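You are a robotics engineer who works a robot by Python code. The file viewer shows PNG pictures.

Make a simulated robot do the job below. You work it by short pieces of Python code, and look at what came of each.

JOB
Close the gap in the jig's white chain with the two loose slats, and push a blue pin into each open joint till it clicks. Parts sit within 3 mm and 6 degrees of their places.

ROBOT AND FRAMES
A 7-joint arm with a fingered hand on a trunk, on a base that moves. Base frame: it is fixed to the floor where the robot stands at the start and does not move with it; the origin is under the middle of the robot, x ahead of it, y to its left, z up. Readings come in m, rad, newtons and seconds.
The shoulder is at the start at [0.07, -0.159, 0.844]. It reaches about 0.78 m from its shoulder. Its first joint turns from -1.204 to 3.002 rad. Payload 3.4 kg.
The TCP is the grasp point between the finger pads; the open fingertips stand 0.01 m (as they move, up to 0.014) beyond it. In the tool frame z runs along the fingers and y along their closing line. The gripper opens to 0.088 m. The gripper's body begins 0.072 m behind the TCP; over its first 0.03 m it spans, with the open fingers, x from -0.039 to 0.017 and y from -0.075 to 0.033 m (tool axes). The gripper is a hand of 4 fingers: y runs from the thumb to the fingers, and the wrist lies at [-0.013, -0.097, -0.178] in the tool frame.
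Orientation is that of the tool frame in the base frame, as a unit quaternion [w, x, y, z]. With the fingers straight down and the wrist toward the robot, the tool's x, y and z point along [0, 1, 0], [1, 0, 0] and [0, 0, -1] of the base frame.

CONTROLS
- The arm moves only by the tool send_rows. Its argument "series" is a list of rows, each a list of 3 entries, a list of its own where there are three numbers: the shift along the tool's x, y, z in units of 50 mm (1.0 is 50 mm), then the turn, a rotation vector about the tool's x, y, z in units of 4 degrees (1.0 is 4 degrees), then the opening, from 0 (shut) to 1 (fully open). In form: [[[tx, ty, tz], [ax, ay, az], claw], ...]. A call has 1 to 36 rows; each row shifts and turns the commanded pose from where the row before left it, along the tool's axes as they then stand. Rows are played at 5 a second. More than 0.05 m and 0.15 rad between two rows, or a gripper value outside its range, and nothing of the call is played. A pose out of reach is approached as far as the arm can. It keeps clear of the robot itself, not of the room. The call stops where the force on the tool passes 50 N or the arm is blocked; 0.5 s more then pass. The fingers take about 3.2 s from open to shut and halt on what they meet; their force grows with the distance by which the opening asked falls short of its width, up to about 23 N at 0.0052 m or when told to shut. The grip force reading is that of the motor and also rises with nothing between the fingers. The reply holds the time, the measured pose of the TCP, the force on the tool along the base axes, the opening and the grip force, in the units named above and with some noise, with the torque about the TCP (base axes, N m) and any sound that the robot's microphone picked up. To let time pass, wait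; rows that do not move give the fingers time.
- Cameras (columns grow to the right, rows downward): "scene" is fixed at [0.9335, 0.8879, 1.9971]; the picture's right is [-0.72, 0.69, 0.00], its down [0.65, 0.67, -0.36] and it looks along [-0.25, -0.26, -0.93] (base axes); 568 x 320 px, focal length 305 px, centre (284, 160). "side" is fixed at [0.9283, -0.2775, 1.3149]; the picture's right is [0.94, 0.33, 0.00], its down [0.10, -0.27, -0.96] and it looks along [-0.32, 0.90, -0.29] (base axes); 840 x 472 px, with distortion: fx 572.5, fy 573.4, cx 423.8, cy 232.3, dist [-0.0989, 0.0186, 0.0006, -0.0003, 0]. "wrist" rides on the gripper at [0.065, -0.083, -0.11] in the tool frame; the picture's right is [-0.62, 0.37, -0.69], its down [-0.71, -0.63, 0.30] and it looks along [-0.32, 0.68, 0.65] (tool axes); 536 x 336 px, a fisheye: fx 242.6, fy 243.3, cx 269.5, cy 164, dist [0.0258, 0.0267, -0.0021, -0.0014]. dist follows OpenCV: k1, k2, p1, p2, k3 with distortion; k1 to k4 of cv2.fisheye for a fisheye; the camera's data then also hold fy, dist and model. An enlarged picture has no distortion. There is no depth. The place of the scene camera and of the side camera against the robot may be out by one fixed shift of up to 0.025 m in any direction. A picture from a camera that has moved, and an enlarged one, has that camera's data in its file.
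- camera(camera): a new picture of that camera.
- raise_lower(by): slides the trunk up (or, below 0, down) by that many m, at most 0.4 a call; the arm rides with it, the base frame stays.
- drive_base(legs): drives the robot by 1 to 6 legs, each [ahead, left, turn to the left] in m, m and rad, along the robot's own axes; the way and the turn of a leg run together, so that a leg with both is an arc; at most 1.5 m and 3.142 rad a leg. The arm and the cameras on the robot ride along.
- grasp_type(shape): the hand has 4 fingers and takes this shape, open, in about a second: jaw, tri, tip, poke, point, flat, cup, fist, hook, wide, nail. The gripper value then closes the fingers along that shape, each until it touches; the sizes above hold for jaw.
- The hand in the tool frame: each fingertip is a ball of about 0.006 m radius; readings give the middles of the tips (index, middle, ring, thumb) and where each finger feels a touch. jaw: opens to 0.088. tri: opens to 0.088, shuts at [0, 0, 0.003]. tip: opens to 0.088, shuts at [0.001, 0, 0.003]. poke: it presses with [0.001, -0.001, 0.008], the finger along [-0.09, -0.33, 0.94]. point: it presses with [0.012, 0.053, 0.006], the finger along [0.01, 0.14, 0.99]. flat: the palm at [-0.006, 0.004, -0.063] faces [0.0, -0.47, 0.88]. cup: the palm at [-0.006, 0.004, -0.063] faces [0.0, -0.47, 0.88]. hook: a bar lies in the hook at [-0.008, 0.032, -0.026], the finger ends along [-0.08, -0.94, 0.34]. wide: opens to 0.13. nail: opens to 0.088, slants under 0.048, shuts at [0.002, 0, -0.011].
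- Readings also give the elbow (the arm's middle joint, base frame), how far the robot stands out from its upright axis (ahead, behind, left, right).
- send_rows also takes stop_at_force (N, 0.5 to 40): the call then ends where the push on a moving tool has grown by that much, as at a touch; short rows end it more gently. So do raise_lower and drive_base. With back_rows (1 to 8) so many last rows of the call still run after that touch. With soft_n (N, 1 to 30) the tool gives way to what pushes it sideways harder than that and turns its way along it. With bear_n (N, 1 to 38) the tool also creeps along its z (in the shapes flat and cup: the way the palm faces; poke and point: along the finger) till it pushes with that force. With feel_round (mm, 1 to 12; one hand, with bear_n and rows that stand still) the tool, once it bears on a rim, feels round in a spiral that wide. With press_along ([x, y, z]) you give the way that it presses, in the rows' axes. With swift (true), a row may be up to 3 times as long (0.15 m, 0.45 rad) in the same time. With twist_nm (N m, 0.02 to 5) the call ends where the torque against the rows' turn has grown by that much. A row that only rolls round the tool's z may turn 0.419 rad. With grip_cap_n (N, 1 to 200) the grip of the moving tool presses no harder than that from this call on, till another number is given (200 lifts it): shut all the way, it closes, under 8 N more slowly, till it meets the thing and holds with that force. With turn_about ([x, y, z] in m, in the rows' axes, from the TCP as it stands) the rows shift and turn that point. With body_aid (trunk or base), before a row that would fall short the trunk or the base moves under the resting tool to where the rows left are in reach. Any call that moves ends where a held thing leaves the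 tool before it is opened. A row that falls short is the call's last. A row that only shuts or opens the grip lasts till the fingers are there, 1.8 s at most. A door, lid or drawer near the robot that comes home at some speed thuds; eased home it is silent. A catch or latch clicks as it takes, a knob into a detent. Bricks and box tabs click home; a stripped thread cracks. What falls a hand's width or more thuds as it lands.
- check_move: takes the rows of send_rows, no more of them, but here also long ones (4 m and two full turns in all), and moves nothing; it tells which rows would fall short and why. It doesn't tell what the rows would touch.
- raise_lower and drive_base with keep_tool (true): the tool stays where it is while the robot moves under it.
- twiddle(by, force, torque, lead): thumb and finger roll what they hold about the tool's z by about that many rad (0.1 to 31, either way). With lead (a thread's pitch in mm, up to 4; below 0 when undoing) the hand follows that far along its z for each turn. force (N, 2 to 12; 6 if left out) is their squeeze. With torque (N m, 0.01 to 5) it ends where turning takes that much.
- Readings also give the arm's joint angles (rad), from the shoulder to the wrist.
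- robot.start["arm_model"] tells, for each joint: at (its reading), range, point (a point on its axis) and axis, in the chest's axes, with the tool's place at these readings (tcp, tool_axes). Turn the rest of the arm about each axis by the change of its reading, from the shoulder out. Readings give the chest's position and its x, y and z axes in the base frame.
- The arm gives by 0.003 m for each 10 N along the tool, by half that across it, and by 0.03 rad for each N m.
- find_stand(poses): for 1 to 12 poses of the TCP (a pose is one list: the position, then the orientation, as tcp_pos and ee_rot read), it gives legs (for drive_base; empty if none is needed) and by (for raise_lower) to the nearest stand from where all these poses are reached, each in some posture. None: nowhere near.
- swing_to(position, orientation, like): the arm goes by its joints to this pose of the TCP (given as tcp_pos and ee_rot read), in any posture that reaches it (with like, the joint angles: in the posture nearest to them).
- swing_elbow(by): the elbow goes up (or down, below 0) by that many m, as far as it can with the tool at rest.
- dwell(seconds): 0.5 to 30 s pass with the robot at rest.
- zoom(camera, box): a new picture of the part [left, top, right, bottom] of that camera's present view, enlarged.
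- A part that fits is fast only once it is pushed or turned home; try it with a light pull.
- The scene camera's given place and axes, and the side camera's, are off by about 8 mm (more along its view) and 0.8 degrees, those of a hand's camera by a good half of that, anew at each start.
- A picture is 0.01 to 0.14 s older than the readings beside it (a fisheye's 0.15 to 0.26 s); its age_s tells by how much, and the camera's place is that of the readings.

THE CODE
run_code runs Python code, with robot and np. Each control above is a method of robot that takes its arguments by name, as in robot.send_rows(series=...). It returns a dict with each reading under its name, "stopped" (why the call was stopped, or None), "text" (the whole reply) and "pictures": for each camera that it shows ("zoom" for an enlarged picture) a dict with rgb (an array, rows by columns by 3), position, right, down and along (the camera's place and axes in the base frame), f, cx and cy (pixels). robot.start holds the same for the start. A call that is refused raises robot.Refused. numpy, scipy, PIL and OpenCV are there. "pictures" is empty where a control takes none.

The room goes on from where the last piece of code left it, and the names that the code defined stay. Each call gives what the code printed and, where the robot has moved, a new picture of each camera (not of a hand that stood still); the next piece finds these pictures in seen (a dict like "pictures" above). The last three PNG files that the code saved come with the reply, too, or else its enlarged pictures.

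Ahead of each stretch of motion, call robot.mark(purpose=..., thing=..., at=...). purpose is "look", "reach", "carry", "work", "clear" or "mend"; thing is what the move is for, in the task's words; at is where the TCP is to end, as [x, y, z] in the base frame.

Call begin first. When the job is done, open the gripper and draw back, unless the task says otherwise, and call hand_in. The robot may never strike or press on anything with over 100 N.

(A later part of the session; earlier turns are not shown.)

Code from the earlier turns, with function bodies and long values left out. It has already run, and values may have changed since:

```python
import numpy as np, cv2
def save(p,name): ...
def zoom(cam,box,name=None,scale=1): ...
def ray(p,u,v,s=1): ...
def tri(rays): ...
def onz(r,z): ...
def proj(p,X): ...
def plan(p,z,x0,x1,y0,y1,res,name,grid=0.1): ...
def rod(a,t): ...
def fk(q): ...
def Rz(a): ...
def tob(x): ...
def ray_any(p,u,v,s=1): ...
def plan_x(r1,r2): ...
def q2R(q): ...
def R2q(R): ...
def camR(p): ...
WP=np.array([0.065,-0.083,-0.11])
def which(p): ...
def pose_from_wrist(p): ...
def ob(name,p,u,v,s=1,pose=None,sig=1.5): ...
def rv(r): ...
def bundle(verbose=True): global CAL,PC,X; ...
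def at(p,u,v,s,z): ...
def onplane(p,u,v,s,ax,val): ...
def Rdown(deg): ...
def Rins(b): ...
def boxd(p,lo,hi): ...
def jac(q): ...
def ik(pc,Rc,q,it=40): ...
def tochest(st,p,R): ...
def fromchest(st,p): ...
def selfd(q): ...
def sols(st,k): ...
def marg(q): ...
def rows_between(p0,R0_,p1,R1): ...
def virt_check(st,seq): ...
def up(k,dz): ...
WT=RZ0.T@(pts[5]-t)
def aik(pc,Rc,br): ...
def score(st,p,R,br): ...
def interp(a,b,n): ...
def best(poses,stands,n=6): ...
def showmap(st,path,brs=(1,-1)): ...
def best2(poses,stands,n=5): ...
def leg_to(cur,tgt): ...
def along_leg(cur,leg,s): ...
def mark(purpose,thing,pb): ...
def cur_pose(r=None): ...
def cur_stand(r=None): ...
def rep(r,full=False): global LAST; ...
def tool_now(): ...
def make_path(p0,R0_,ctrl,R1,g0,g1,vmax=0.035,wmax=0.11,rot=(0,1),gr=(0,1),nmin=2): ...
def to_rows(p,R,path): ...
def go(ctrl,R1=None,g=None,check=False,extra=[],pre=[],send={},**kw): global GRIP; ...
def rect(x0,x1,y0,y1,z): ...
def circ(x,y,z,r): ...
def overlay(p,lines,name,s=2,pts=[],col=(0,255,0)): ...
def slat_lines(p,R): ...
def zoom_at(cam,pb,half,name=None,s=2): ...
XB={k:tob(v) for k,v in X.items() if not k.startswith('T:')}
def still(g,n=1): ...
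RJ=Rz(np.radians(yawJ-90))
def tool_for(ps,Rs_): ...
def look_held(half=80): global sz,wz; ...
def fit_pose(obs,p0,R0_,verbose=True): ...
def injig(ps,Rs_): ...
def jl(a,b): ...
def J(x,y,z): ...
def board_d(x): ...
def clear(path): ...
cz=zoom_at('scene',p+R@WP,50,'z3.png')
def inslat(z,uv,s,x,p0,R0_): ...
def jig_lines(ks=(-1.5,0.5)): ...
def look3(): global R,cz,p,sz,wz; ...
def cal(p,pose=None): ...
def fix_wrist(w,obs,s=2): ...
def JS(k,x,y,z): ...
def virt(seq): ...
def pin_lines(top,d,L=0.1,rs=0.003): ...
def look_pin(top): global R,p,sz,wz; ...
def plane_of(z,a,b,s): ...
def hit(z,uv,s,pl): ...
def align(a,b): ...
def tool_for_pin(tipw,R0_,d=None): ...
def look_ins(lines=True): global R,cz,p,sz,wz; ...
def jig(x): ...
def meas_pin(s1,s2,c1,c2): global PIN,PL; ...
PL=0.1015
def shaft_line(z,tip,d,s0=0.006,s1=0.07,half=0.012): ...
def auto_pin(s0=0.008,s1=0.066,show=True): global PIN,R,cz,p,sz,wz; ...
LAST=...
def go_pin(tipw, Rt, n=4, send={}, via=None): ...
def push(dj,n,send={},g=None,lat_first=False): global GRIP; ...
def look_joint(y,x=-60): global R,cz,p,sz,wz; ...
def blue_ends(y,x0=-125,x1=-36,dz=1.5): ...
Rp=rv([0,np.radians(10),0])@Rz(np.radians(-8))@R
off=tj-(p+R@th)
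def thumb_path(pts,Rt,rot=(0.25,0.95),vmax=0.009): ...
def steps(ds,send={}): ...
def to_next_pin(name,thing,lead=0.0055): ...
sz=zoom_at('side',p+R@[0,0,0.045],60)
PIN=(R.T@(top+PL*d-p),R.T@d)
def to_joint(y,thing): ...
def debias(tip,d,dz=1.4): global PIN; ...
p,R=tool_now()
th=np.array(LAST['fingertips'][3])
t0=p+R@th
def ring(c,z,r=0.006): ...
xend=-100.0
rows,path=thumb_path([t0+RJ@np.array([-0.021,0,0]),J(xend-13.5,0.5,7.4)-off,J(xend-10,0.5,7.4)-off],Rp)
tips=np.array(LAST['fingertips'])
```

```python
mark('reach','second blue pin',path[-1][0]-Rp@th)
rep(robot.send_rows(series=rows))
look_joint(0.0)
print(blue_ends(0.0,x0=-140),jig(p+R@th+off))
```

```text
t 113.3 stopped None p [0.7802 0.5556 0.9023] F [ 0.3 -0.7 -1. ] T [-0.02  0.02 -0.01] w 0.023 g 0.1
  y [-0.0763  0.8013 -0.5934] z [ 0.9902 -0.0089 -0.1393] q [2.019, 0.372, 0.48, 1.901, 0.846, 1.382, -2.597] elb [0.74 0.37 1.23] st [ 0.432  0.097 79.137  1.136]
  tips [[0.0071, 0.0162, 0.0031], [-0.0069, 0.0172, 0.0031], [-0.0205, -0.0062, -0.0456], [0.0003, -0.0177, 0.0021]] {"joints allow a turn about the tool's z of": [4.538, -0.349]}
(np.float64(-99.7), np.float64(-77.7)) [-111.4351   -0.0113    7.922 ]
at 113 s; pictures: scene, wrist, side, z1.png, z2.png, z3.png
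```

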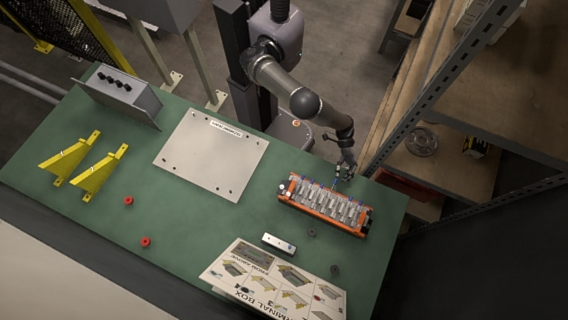

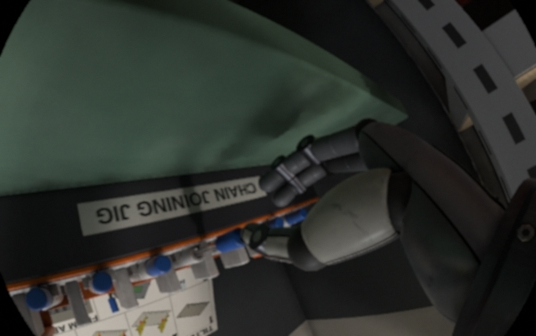

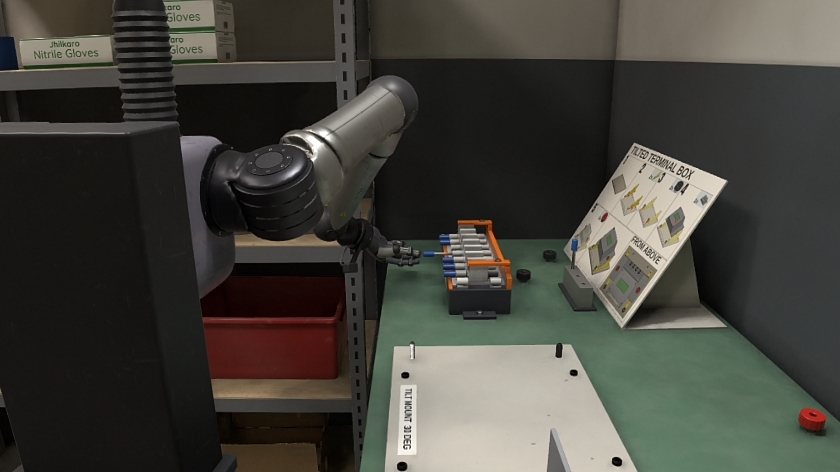

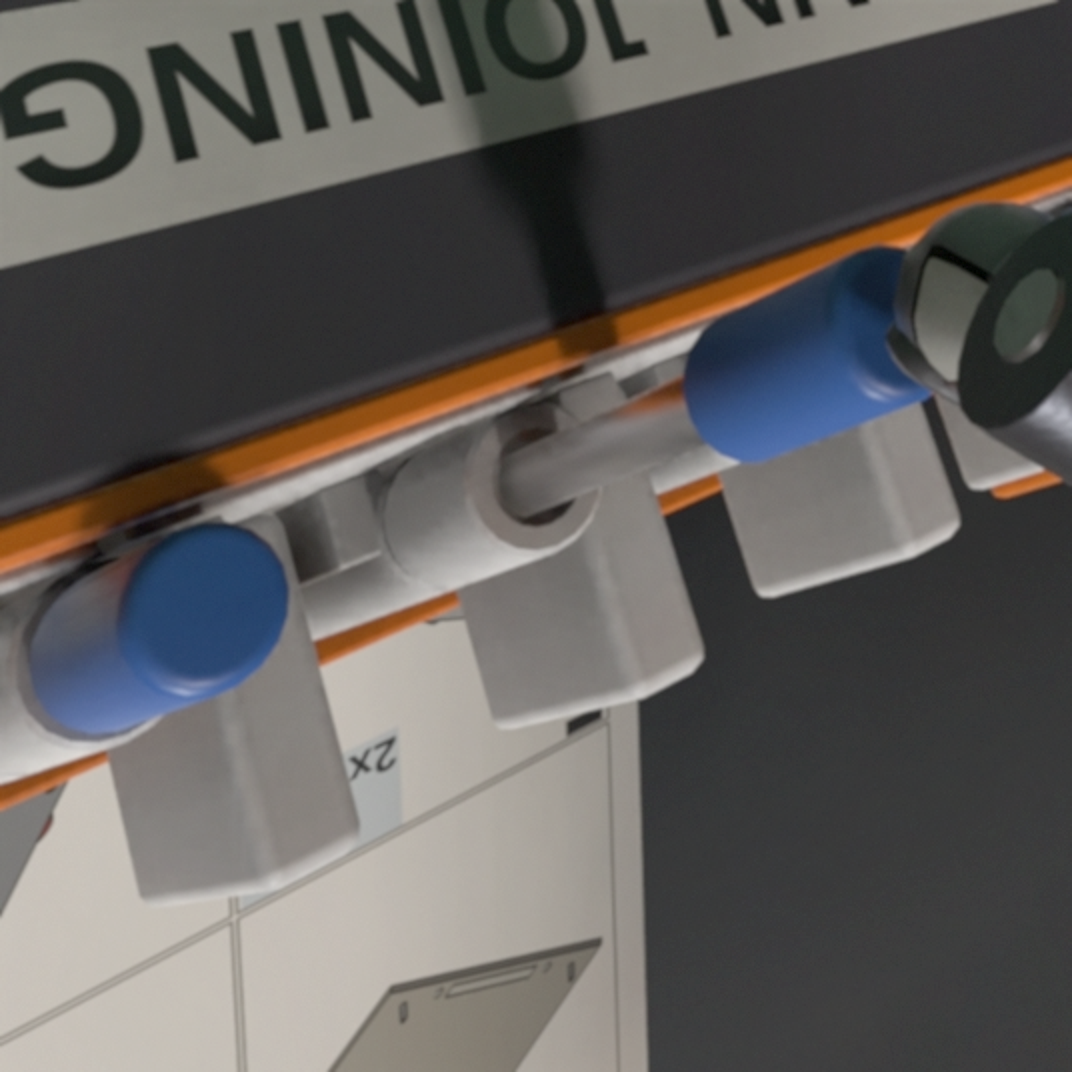

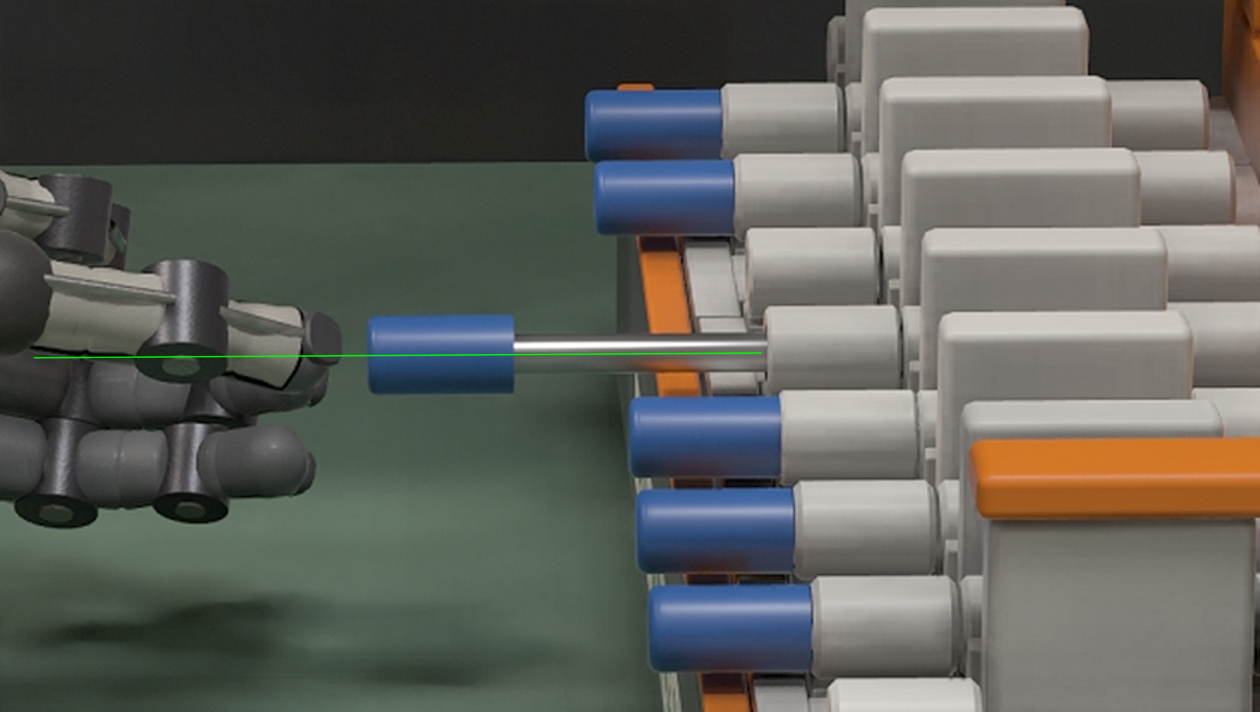

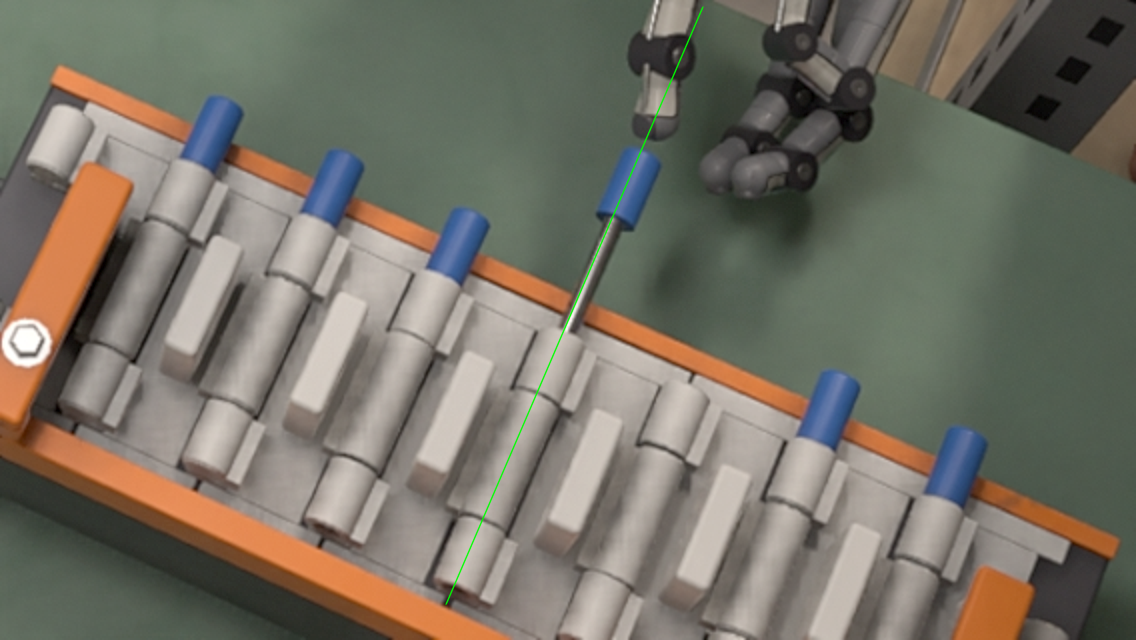

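```python
p,R=tool_now()
mark('work','second blue pin',p+RJ@np.array([0.044,0,0]))
r=steps([[3,0.2,0]]+[[3,0,0]]*11+[[1.5,0,0]]*10,dict(stop_at_force=20))
print([l for l in r['text'].split('\n') if 'heard' in l])
look_joint(0.0)
print(blue_ends(0.0),jig(p+R@th+off))
```

```text
t 118.1 stopped None p [0.8228 0.5559 0.902 ] F [-13.6  -1.5   0.8] T [ 0.01 -0.17 -0.18] w 0.0251 g 0.1
  y [-0.0728  0.801  -0.5942] z [ 0.9907 -0.0107 -0.1359] q [2.049, 0.459, 0.4, 1.88, 0.768, 1.295, -2.63] elb [0.76 0.35 1.23] st [ 0.432  0.097 79.137  1.136]
  tips [[0.0071, 0.0162, 0.0031], [-0.0069, 0.0172, 0.0031], [-0.0205, -0.0062, -0.0456], [0.0005, -0.0171, 0.0021]] {'touch': [None, None, None, [-0.0026, -0.0196, 0.0091]], "joints allow a turn about the tool's z of": [5.585, -0.349], 'heard': 'snap'}
['heard: snap']
(np.float64(-61.4), np.float64(-39.2)) [-68.6833   0.2259   8.1373]
at 118 s; pictures: scene, wrist, side, z1.png, z2.png, z3.png
```

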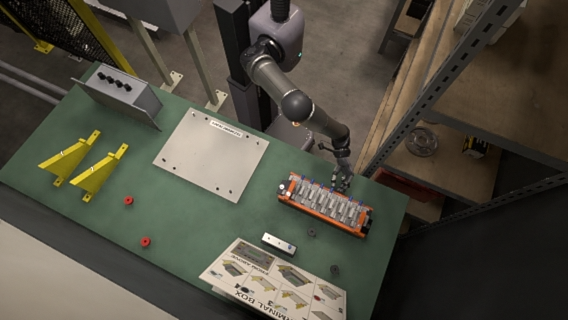

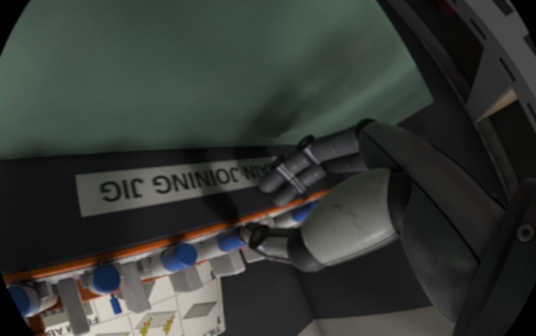

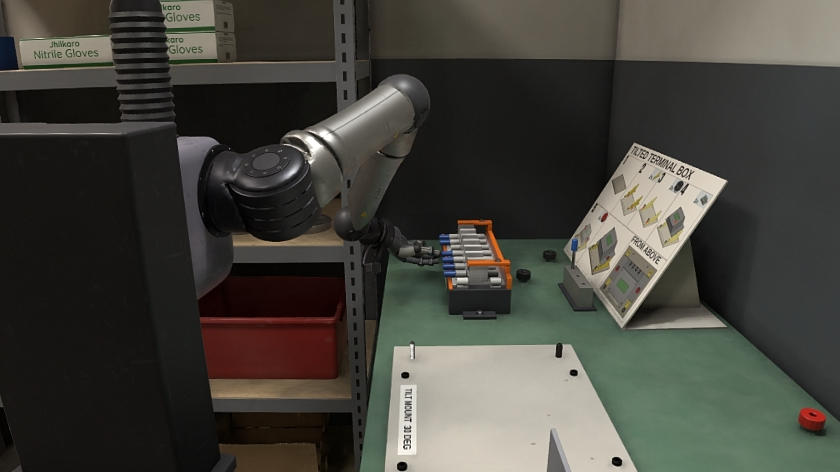

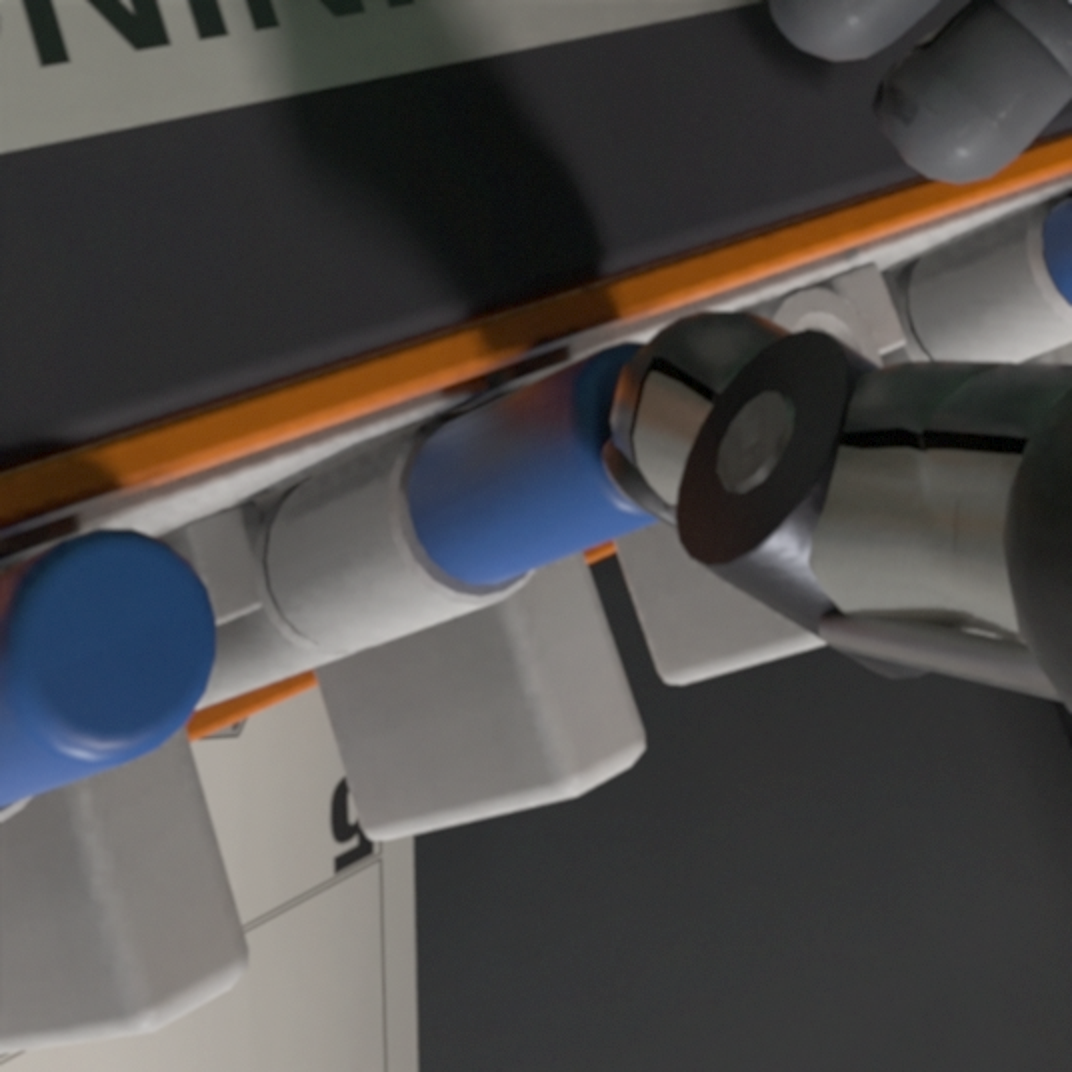

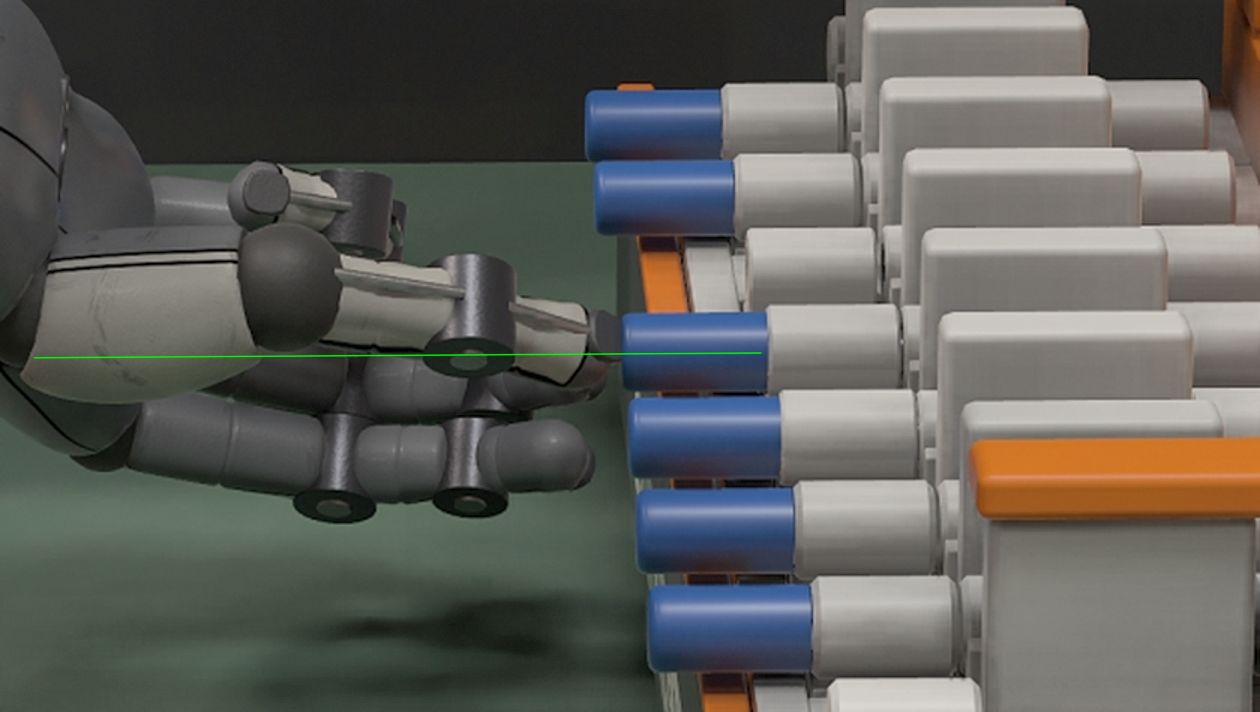

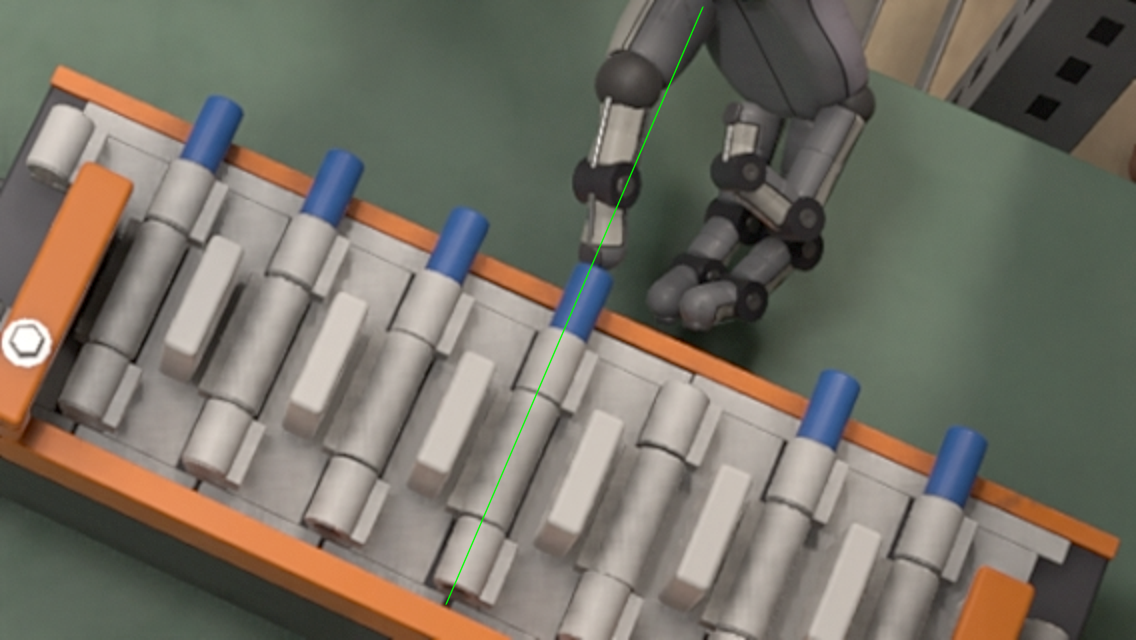

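```python
r=to_next_pin('pin3','third blue pin',lead=0.0083)
look_pin(XB['pin3'])
```

```text
[[0.811, 0.556, 0.903], [0.795, 0.556, 0.918], [0.79, 0.556, 0.952], [0.801, 0.553, 0.982], [0.818, 0.55, 0.997], [0.834, 0.547, 1.005], [0.848, 0.544, 1.01], [0.862, 0.541, 1.013], [0.874, 0.538, 1.016]]
board clearance cam/wrist/tcp [np.float64(0.231), np.float64(0.271), np.float64(0.074)]
t 123.5 stopped None p [1.0959 0.4894 0.973 ] F [-0.  -0.3  0.5] T [ 0.02 -0.01  0.01] w 0.0236 g 0.0
  y [ 0.9958  0.0912 -0.0021] z [-0.0024  0.0032 -1.    ] q [2.199, 1.134, 0.628, 1.11, 1.33, 1.133, -1.831] elb [0.87 0.21 1.2 ] st [ 0.432  0.097 79.137  1.138]
  tips [[0.0071, 0.0162, 0.0031], [-0.0069, 0.0172, 0.0031], [-0.0205, -0.0062, -0.0456], [0.0001, -0.0184, 0.0018]] {"joints allow a turn about the tool's z of": [0.698, -0.873]}
  rows 24 now [1.0953 0.4897 0.9699] err mm [ 9.7  1.2 -2.8] deg [0.17 0.02 0.24]
at 123 s; pictures: scene, wrist, side, z1.png, z2.png
```

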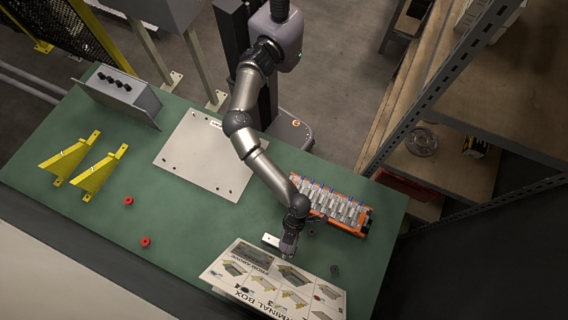

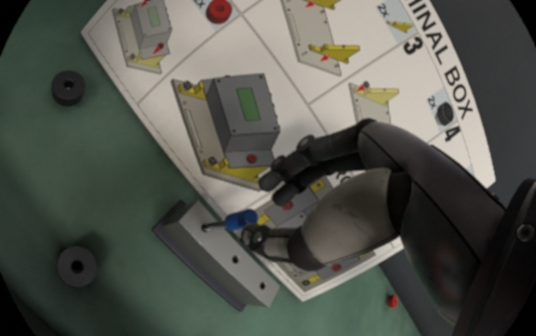

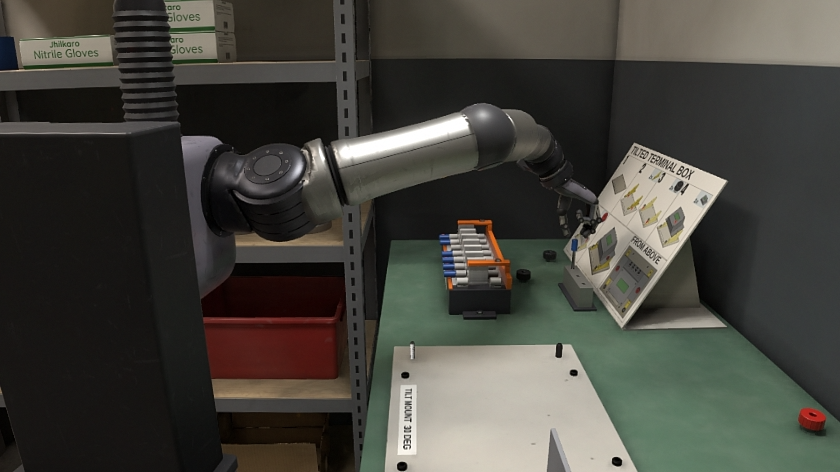

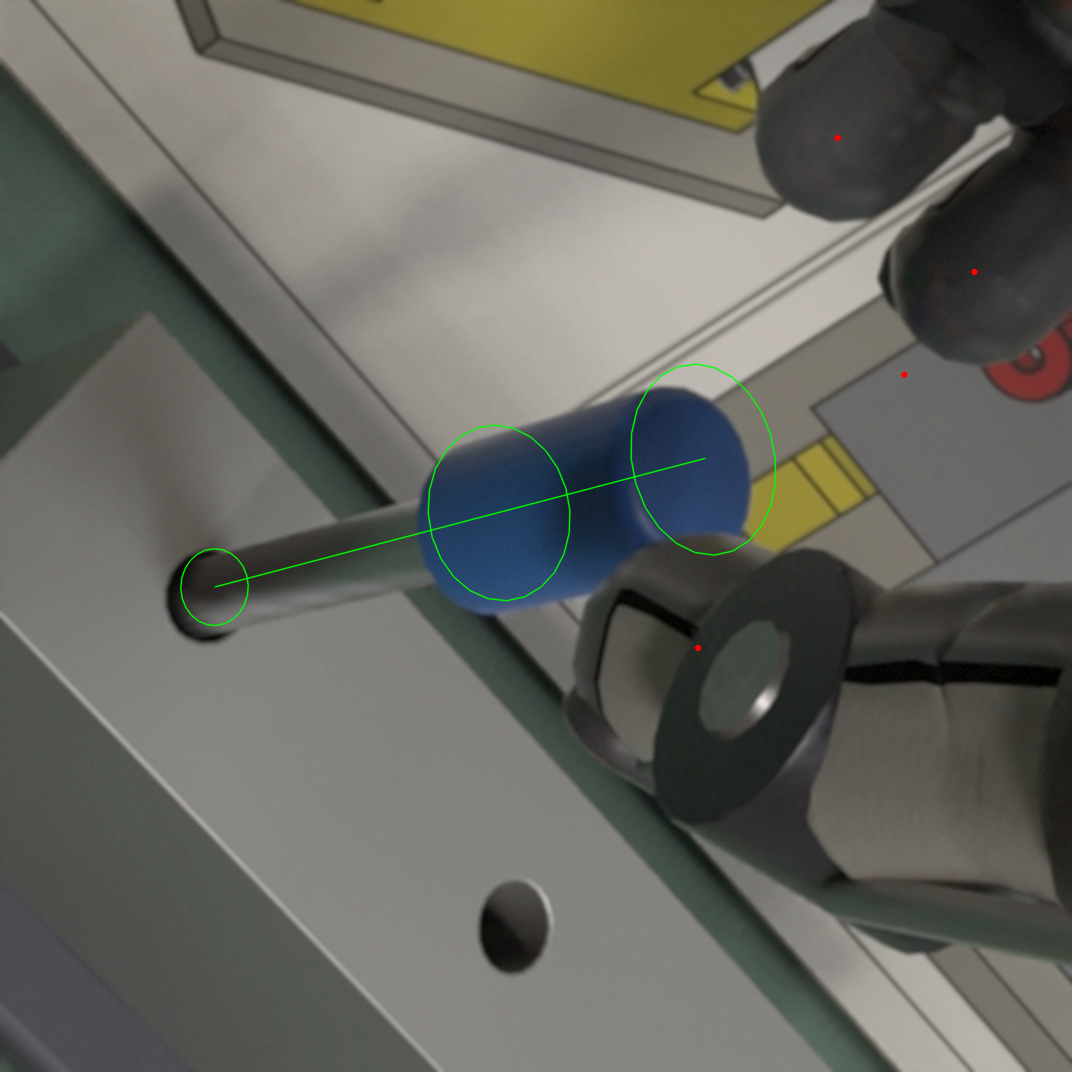

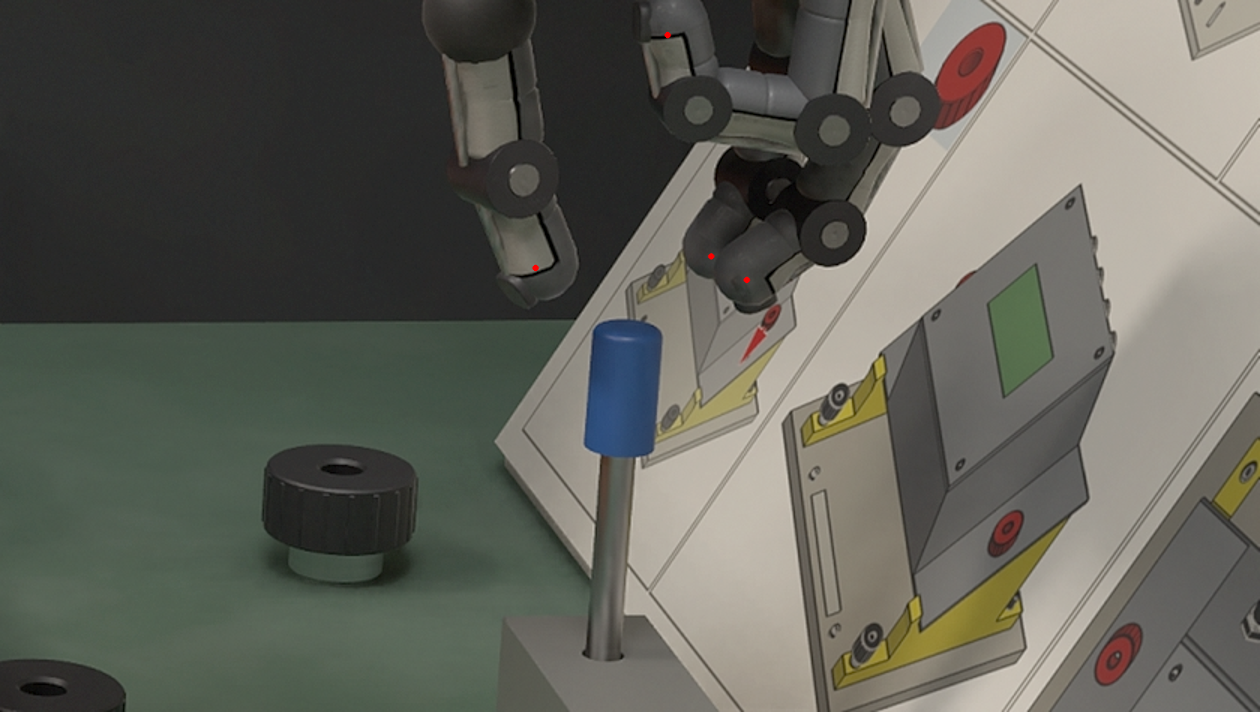

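```python
p,R=tool_now();print(p)
pe=np.array([1.0955,0.4896,0.9722]);e=p-pe
tgt=XB['pin3']+[0.0006,0.0005,-0.0058]
mark('reach','third blue pin',tgt)
go([np.array([tgt[0],tgt[1],0.966])+e,tgt+e],Rdown(5),vmax=0.009)
rep(robot.send_rows(series=still(0,2),grip_cap_n=6));GRIP=0
look_pin(XB['pin3'])
```

```text
[1.0953 0.4897 0.9699]
t 124.7 stopped None p [1.095  0.4889 0.9503] F [-0.3 -0.4  0.7] T [-0.02  0.01  0.  ] w 0.0236 g 0.0
  y [ 0.9967  0.0813 -0.0038] z [-0.004  0.002 -1.   ] q [2.15, 1.131, 0.618, 1.112, 1.328, 1.094, -1.787] elb [0.87 0.21 1.19] st [ 0.432  0.097 79.137  1.138]
  tips [[0.0071, 0.0162, 0.0031], [-0.0069, 0.0172, 0.0031], [-0.0205, -0.0062, -0.0456], [0.0001, -0.0184, 0.0018]] {"joints allow a turn about the tool's z of": [0.698, -0.873]}
  rows 4 now [1.0948 0.4895 0.9487] err mm [0.4 0.4 0.1] deg [ 0.18  0.05 -0.23]
t 126.7 stopped None p [1.095  0.4889 0.9502] F [-0.1 -0.1 -0.3] T [ 0.02 -0.01  0.  ] w 0.0046 g 4.5
  y [ 0.9967  0.0813 -0.0038] z [-0.004  0.002 -1.   ] q [2.15, 1.131, 0.618, 1.112, 1.328, 1.094, -1.789] elb [0.87 0.21 1.19] st [ 0.432  0.097 79.137  1.138]
  tips [[0.007, 0.0056, 0.0037], [-0.0085, 0.0067, 0.0046], [-0.0201, -0.006, -0.0508], [-0.0014, -0.0112, 0.0029]] {'mean force': [-0.01, 0.0, 0.19], 'touch': [[0.0024, 0.0014, 0.0031], [-0.0048, 0.0041, 0.0049], None, [-0.0003, -0.0074, 0.0029]], "joints allow a turn about the tool's z of": [0.698, -0.873]}
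at 127 s; pictures: scene, wrist, side, z1.png, z2.png
```

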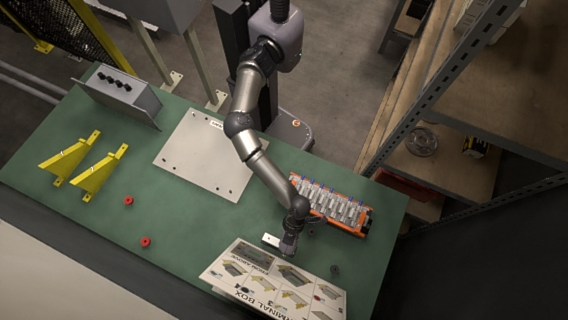

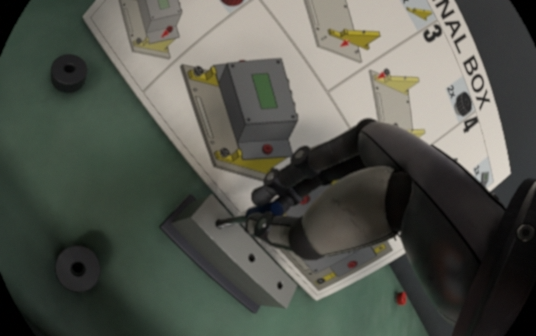

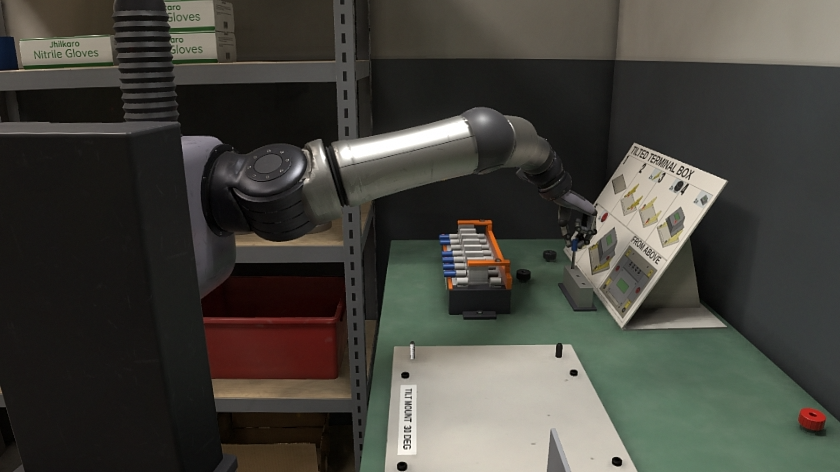

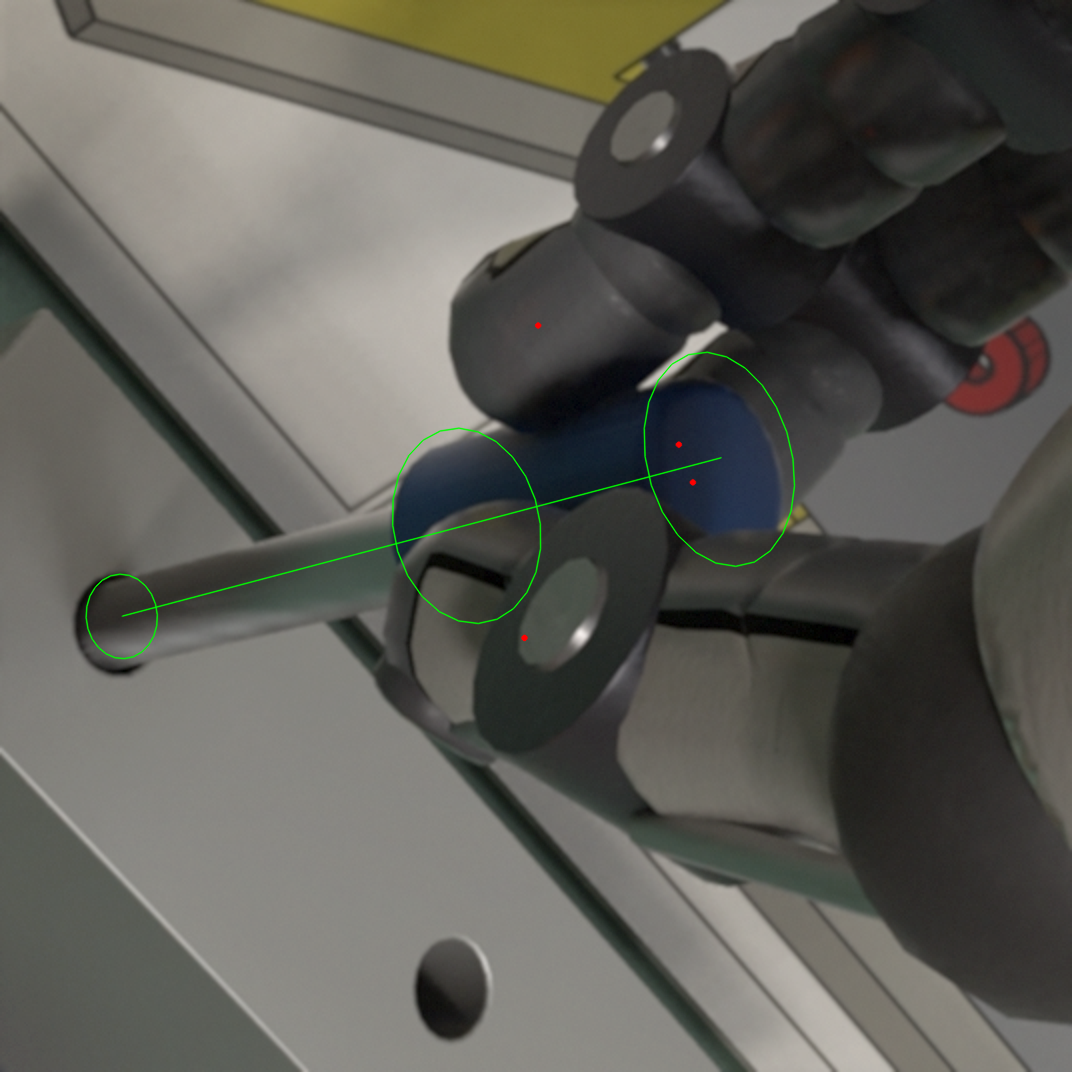

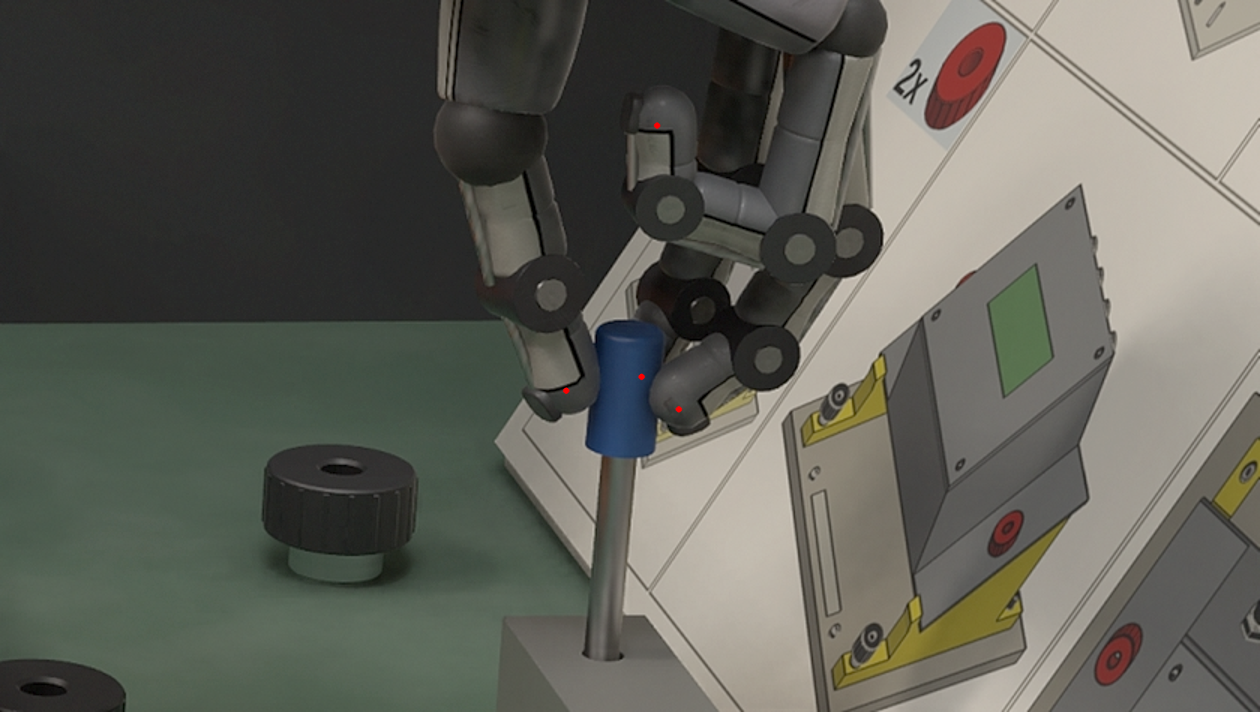

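```python
p,R=tool_now()
mark('carry','third blue pin',p+[0,0,0.060])
go([p+[0,0,0.03],p+[0,0,0.060]],None,vmax=0.012)
print(PIN,WT,WP)
```

```text
t 128.8 stopped None p [1.0943 0.4885 1.0108] F [ 0.3 -0.4 -0.3] T [ 0.   -0.05  0.  ] w 0.0049 g 4.0
  y [ 0.9967  0.0813 -0.0038] z [-0.004  0.002 -1.   ] q [2.283, 1.124, 0.635, 1.1, 1.34, 1.216, -1.881] elb [0.87 0.2  1.21] st [ 0.432  0.097 79.137  1.138]
  tips [[0.007, 0.0056, 0.0037], [-0.0078, 0.0081, 0.0039], [-0.0202, -0.0054, -0.0528], [0.0004, -0.011, 0.0022]] {'touch': [[0.0038, 0.0027, 0.0028], [-0.0047, 0.0049, 0.0048], None, [-0.0013, -0.006, 0.0027]], "joints allow a turn about the tool's z of": [0.698, -0.873]}
  rows 8 now [1.0949 0.4885 1.0094] err mm [ 0.1 -1.1  0.7] deg [-0.06  0.09 -0.06]
(array([0.004 , 0.004 , 0.0949]), array([0.0819, 0.0323, 0.9961])) [-0.0125 -0.0968 -0.1778] [ 0.065 -0.083 -0.11 ]
at 129 s; pictures: scene, wrist, side
```

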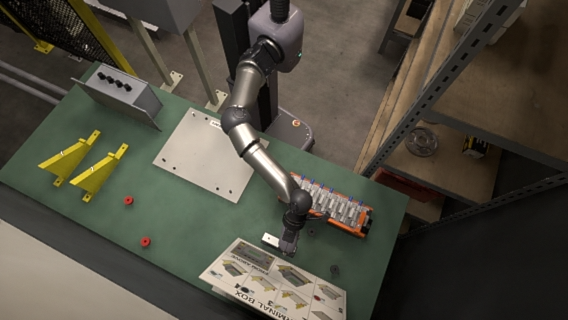

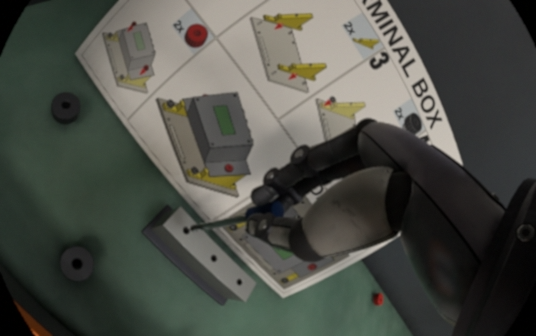

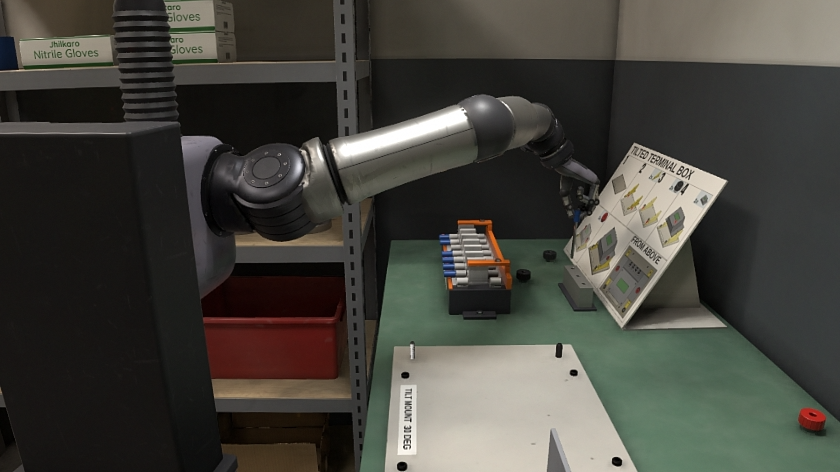

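```python
p,R=tool_now()
PIN=(np.array([0.0,-0.001,0.0955]),np.array([0,0,1.]))
tip=p+R@PIN[0];d=R@PIN[1];L=pin_lines(tip-PL*d,d,PL)
wz=zoom_at('wrist',tip-0.05*d,55);overlay(wz,L,'z1.png')
sz=zoom_at('side',tip-0.05*d,60);overlay(sz,L,'z2.png',1.5)
cz=zoom_at('scene',np.array([0.65,0.65,1.0]),90)
overlay(cz,[np.array([[0.65,0.65,z] for z in np.linspace(0.7,1.3,10)]),np.array([[0.5,0.65,0.95],[0.65,0.65,0.95],[0.65,0.8,0.95]])],'z3.png',2)
```

```text
at 129 s; pictures: z1.png, z2.png, z3.png
```

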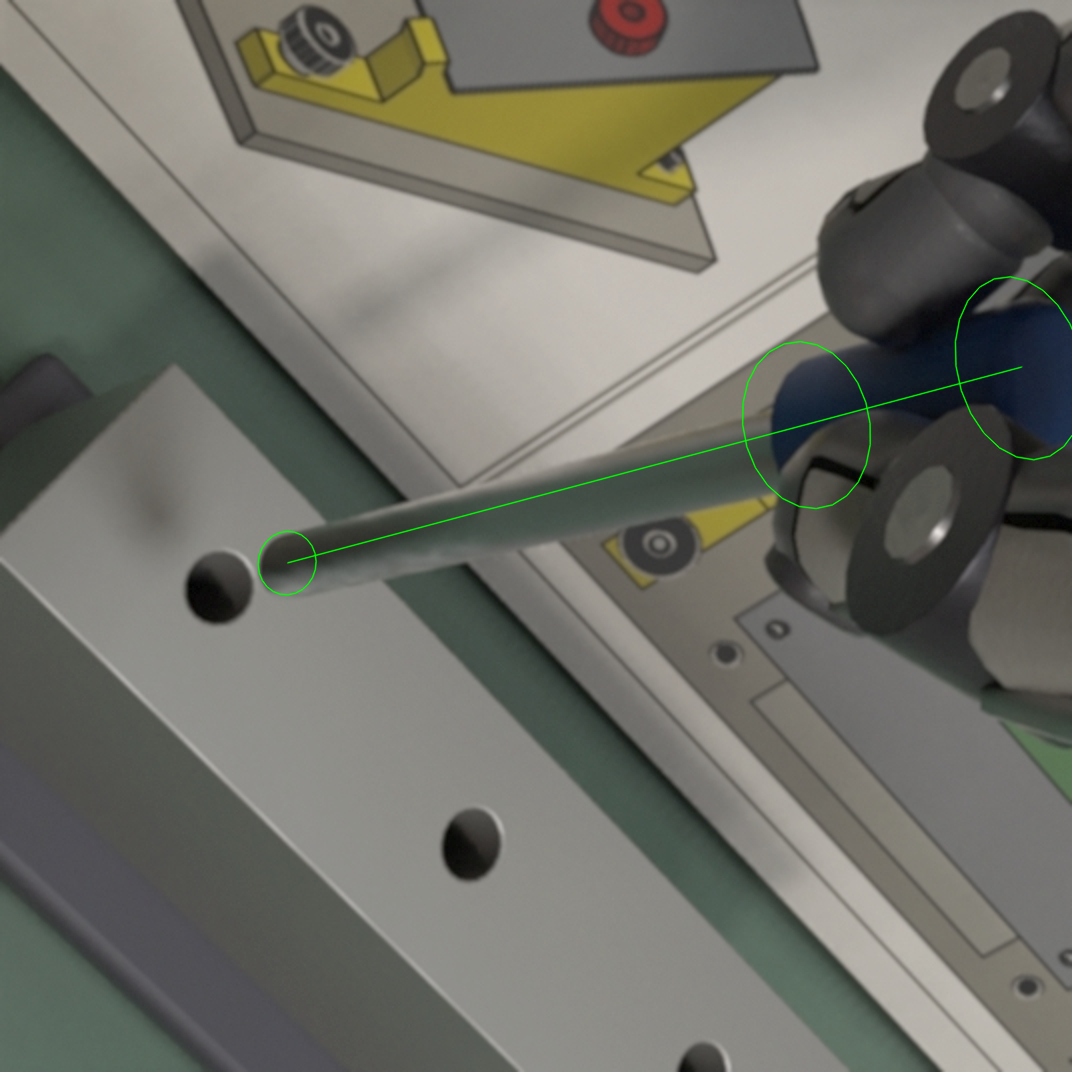

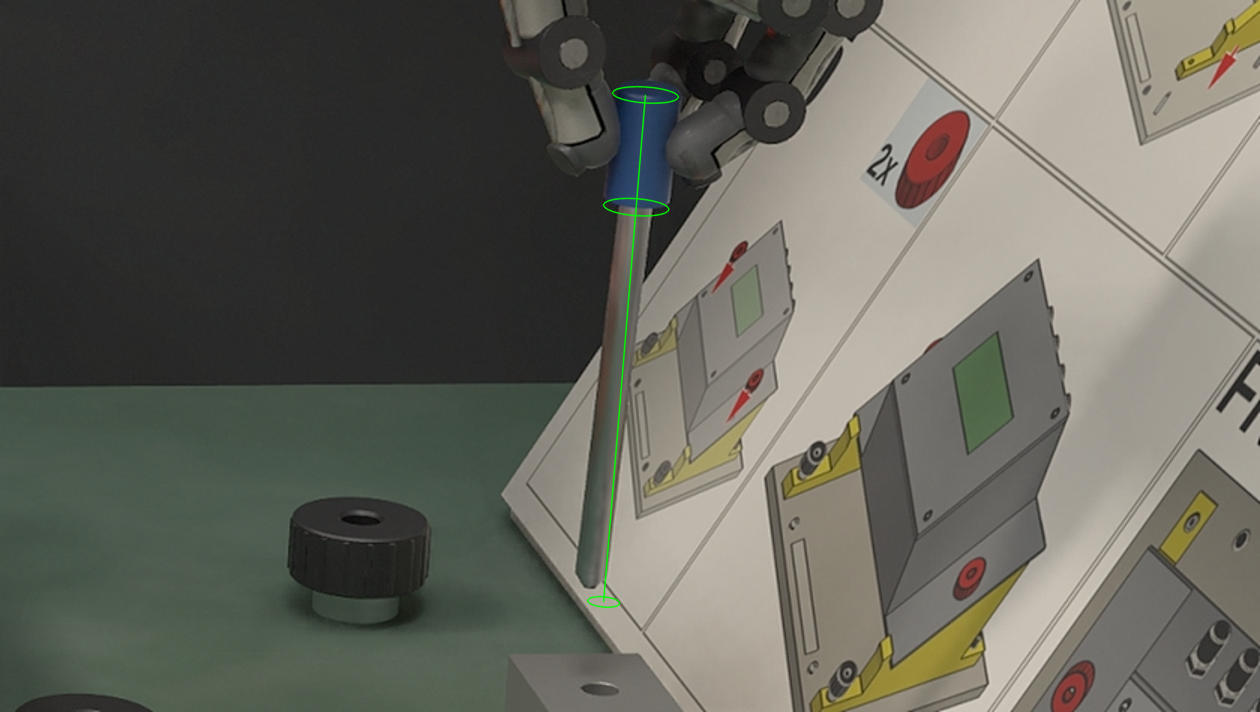

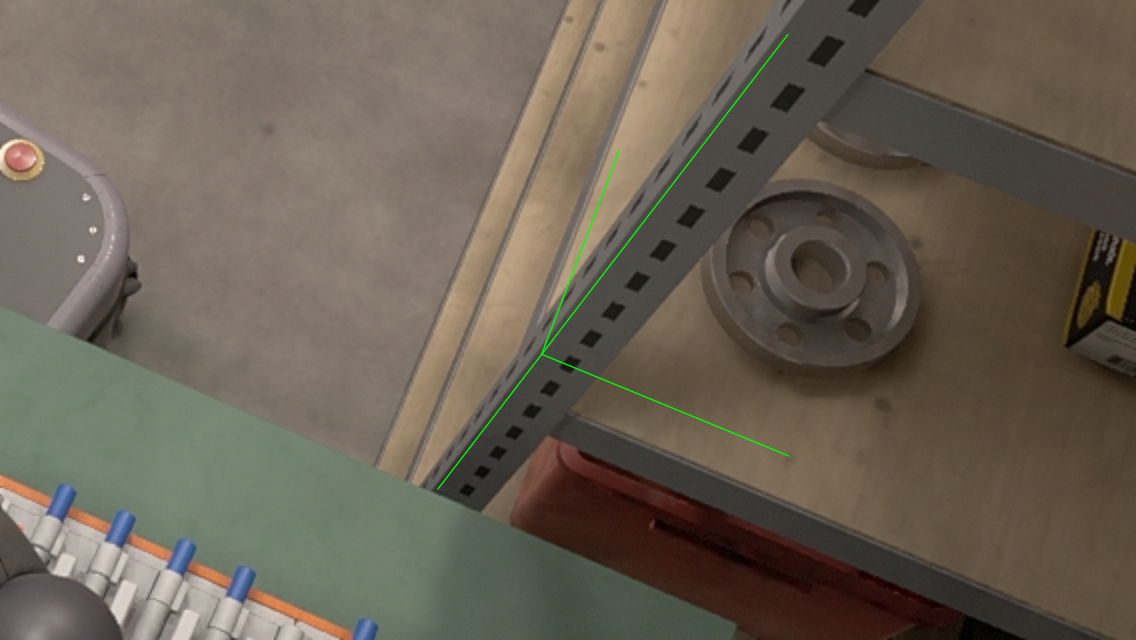

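```python
def tr2(a,b): return tri([ray_any(cal(wz),np.array(a)/2),ray_any(cal(sz),np.array(b)/1.5)])
try:
    T,e1=tr2((283,566),(589,583));N,e2=tr2((832,440),(637,200))
except Exception as ex:
    print('ex',ex)
    def tr2(a,b): return tri([ray_any(cal(wz),*(np.array(a)/2)),ray_any(cal(sz),*(np.array(b)/1.5))])
    T,e1=tr2((283,566),(589,583));N,e2=tr2((832,440),(637,200))
print(T,N,e1,e2,np.linalg.norm(T-N),R.T@(T-p),R.T@(N-p))
```

```text
ex ray_any() missing 1 required positional argument: 'v'
[1.0912 0.4898 0.9175] [1.0934 0.4869 0.9952] [np.float64(0.00036772645909164287), np.float64(0.000367726459091225)] [np.float64(0.00010295590325096031), np.float64(0.00010295590325109109)] 0.07775418172139138 [ 0.0015 -0.0033  0.0919] [-0.0014 -0.0016  0.0142]
at 129 s; pictures: none, as the robot has not moved
```

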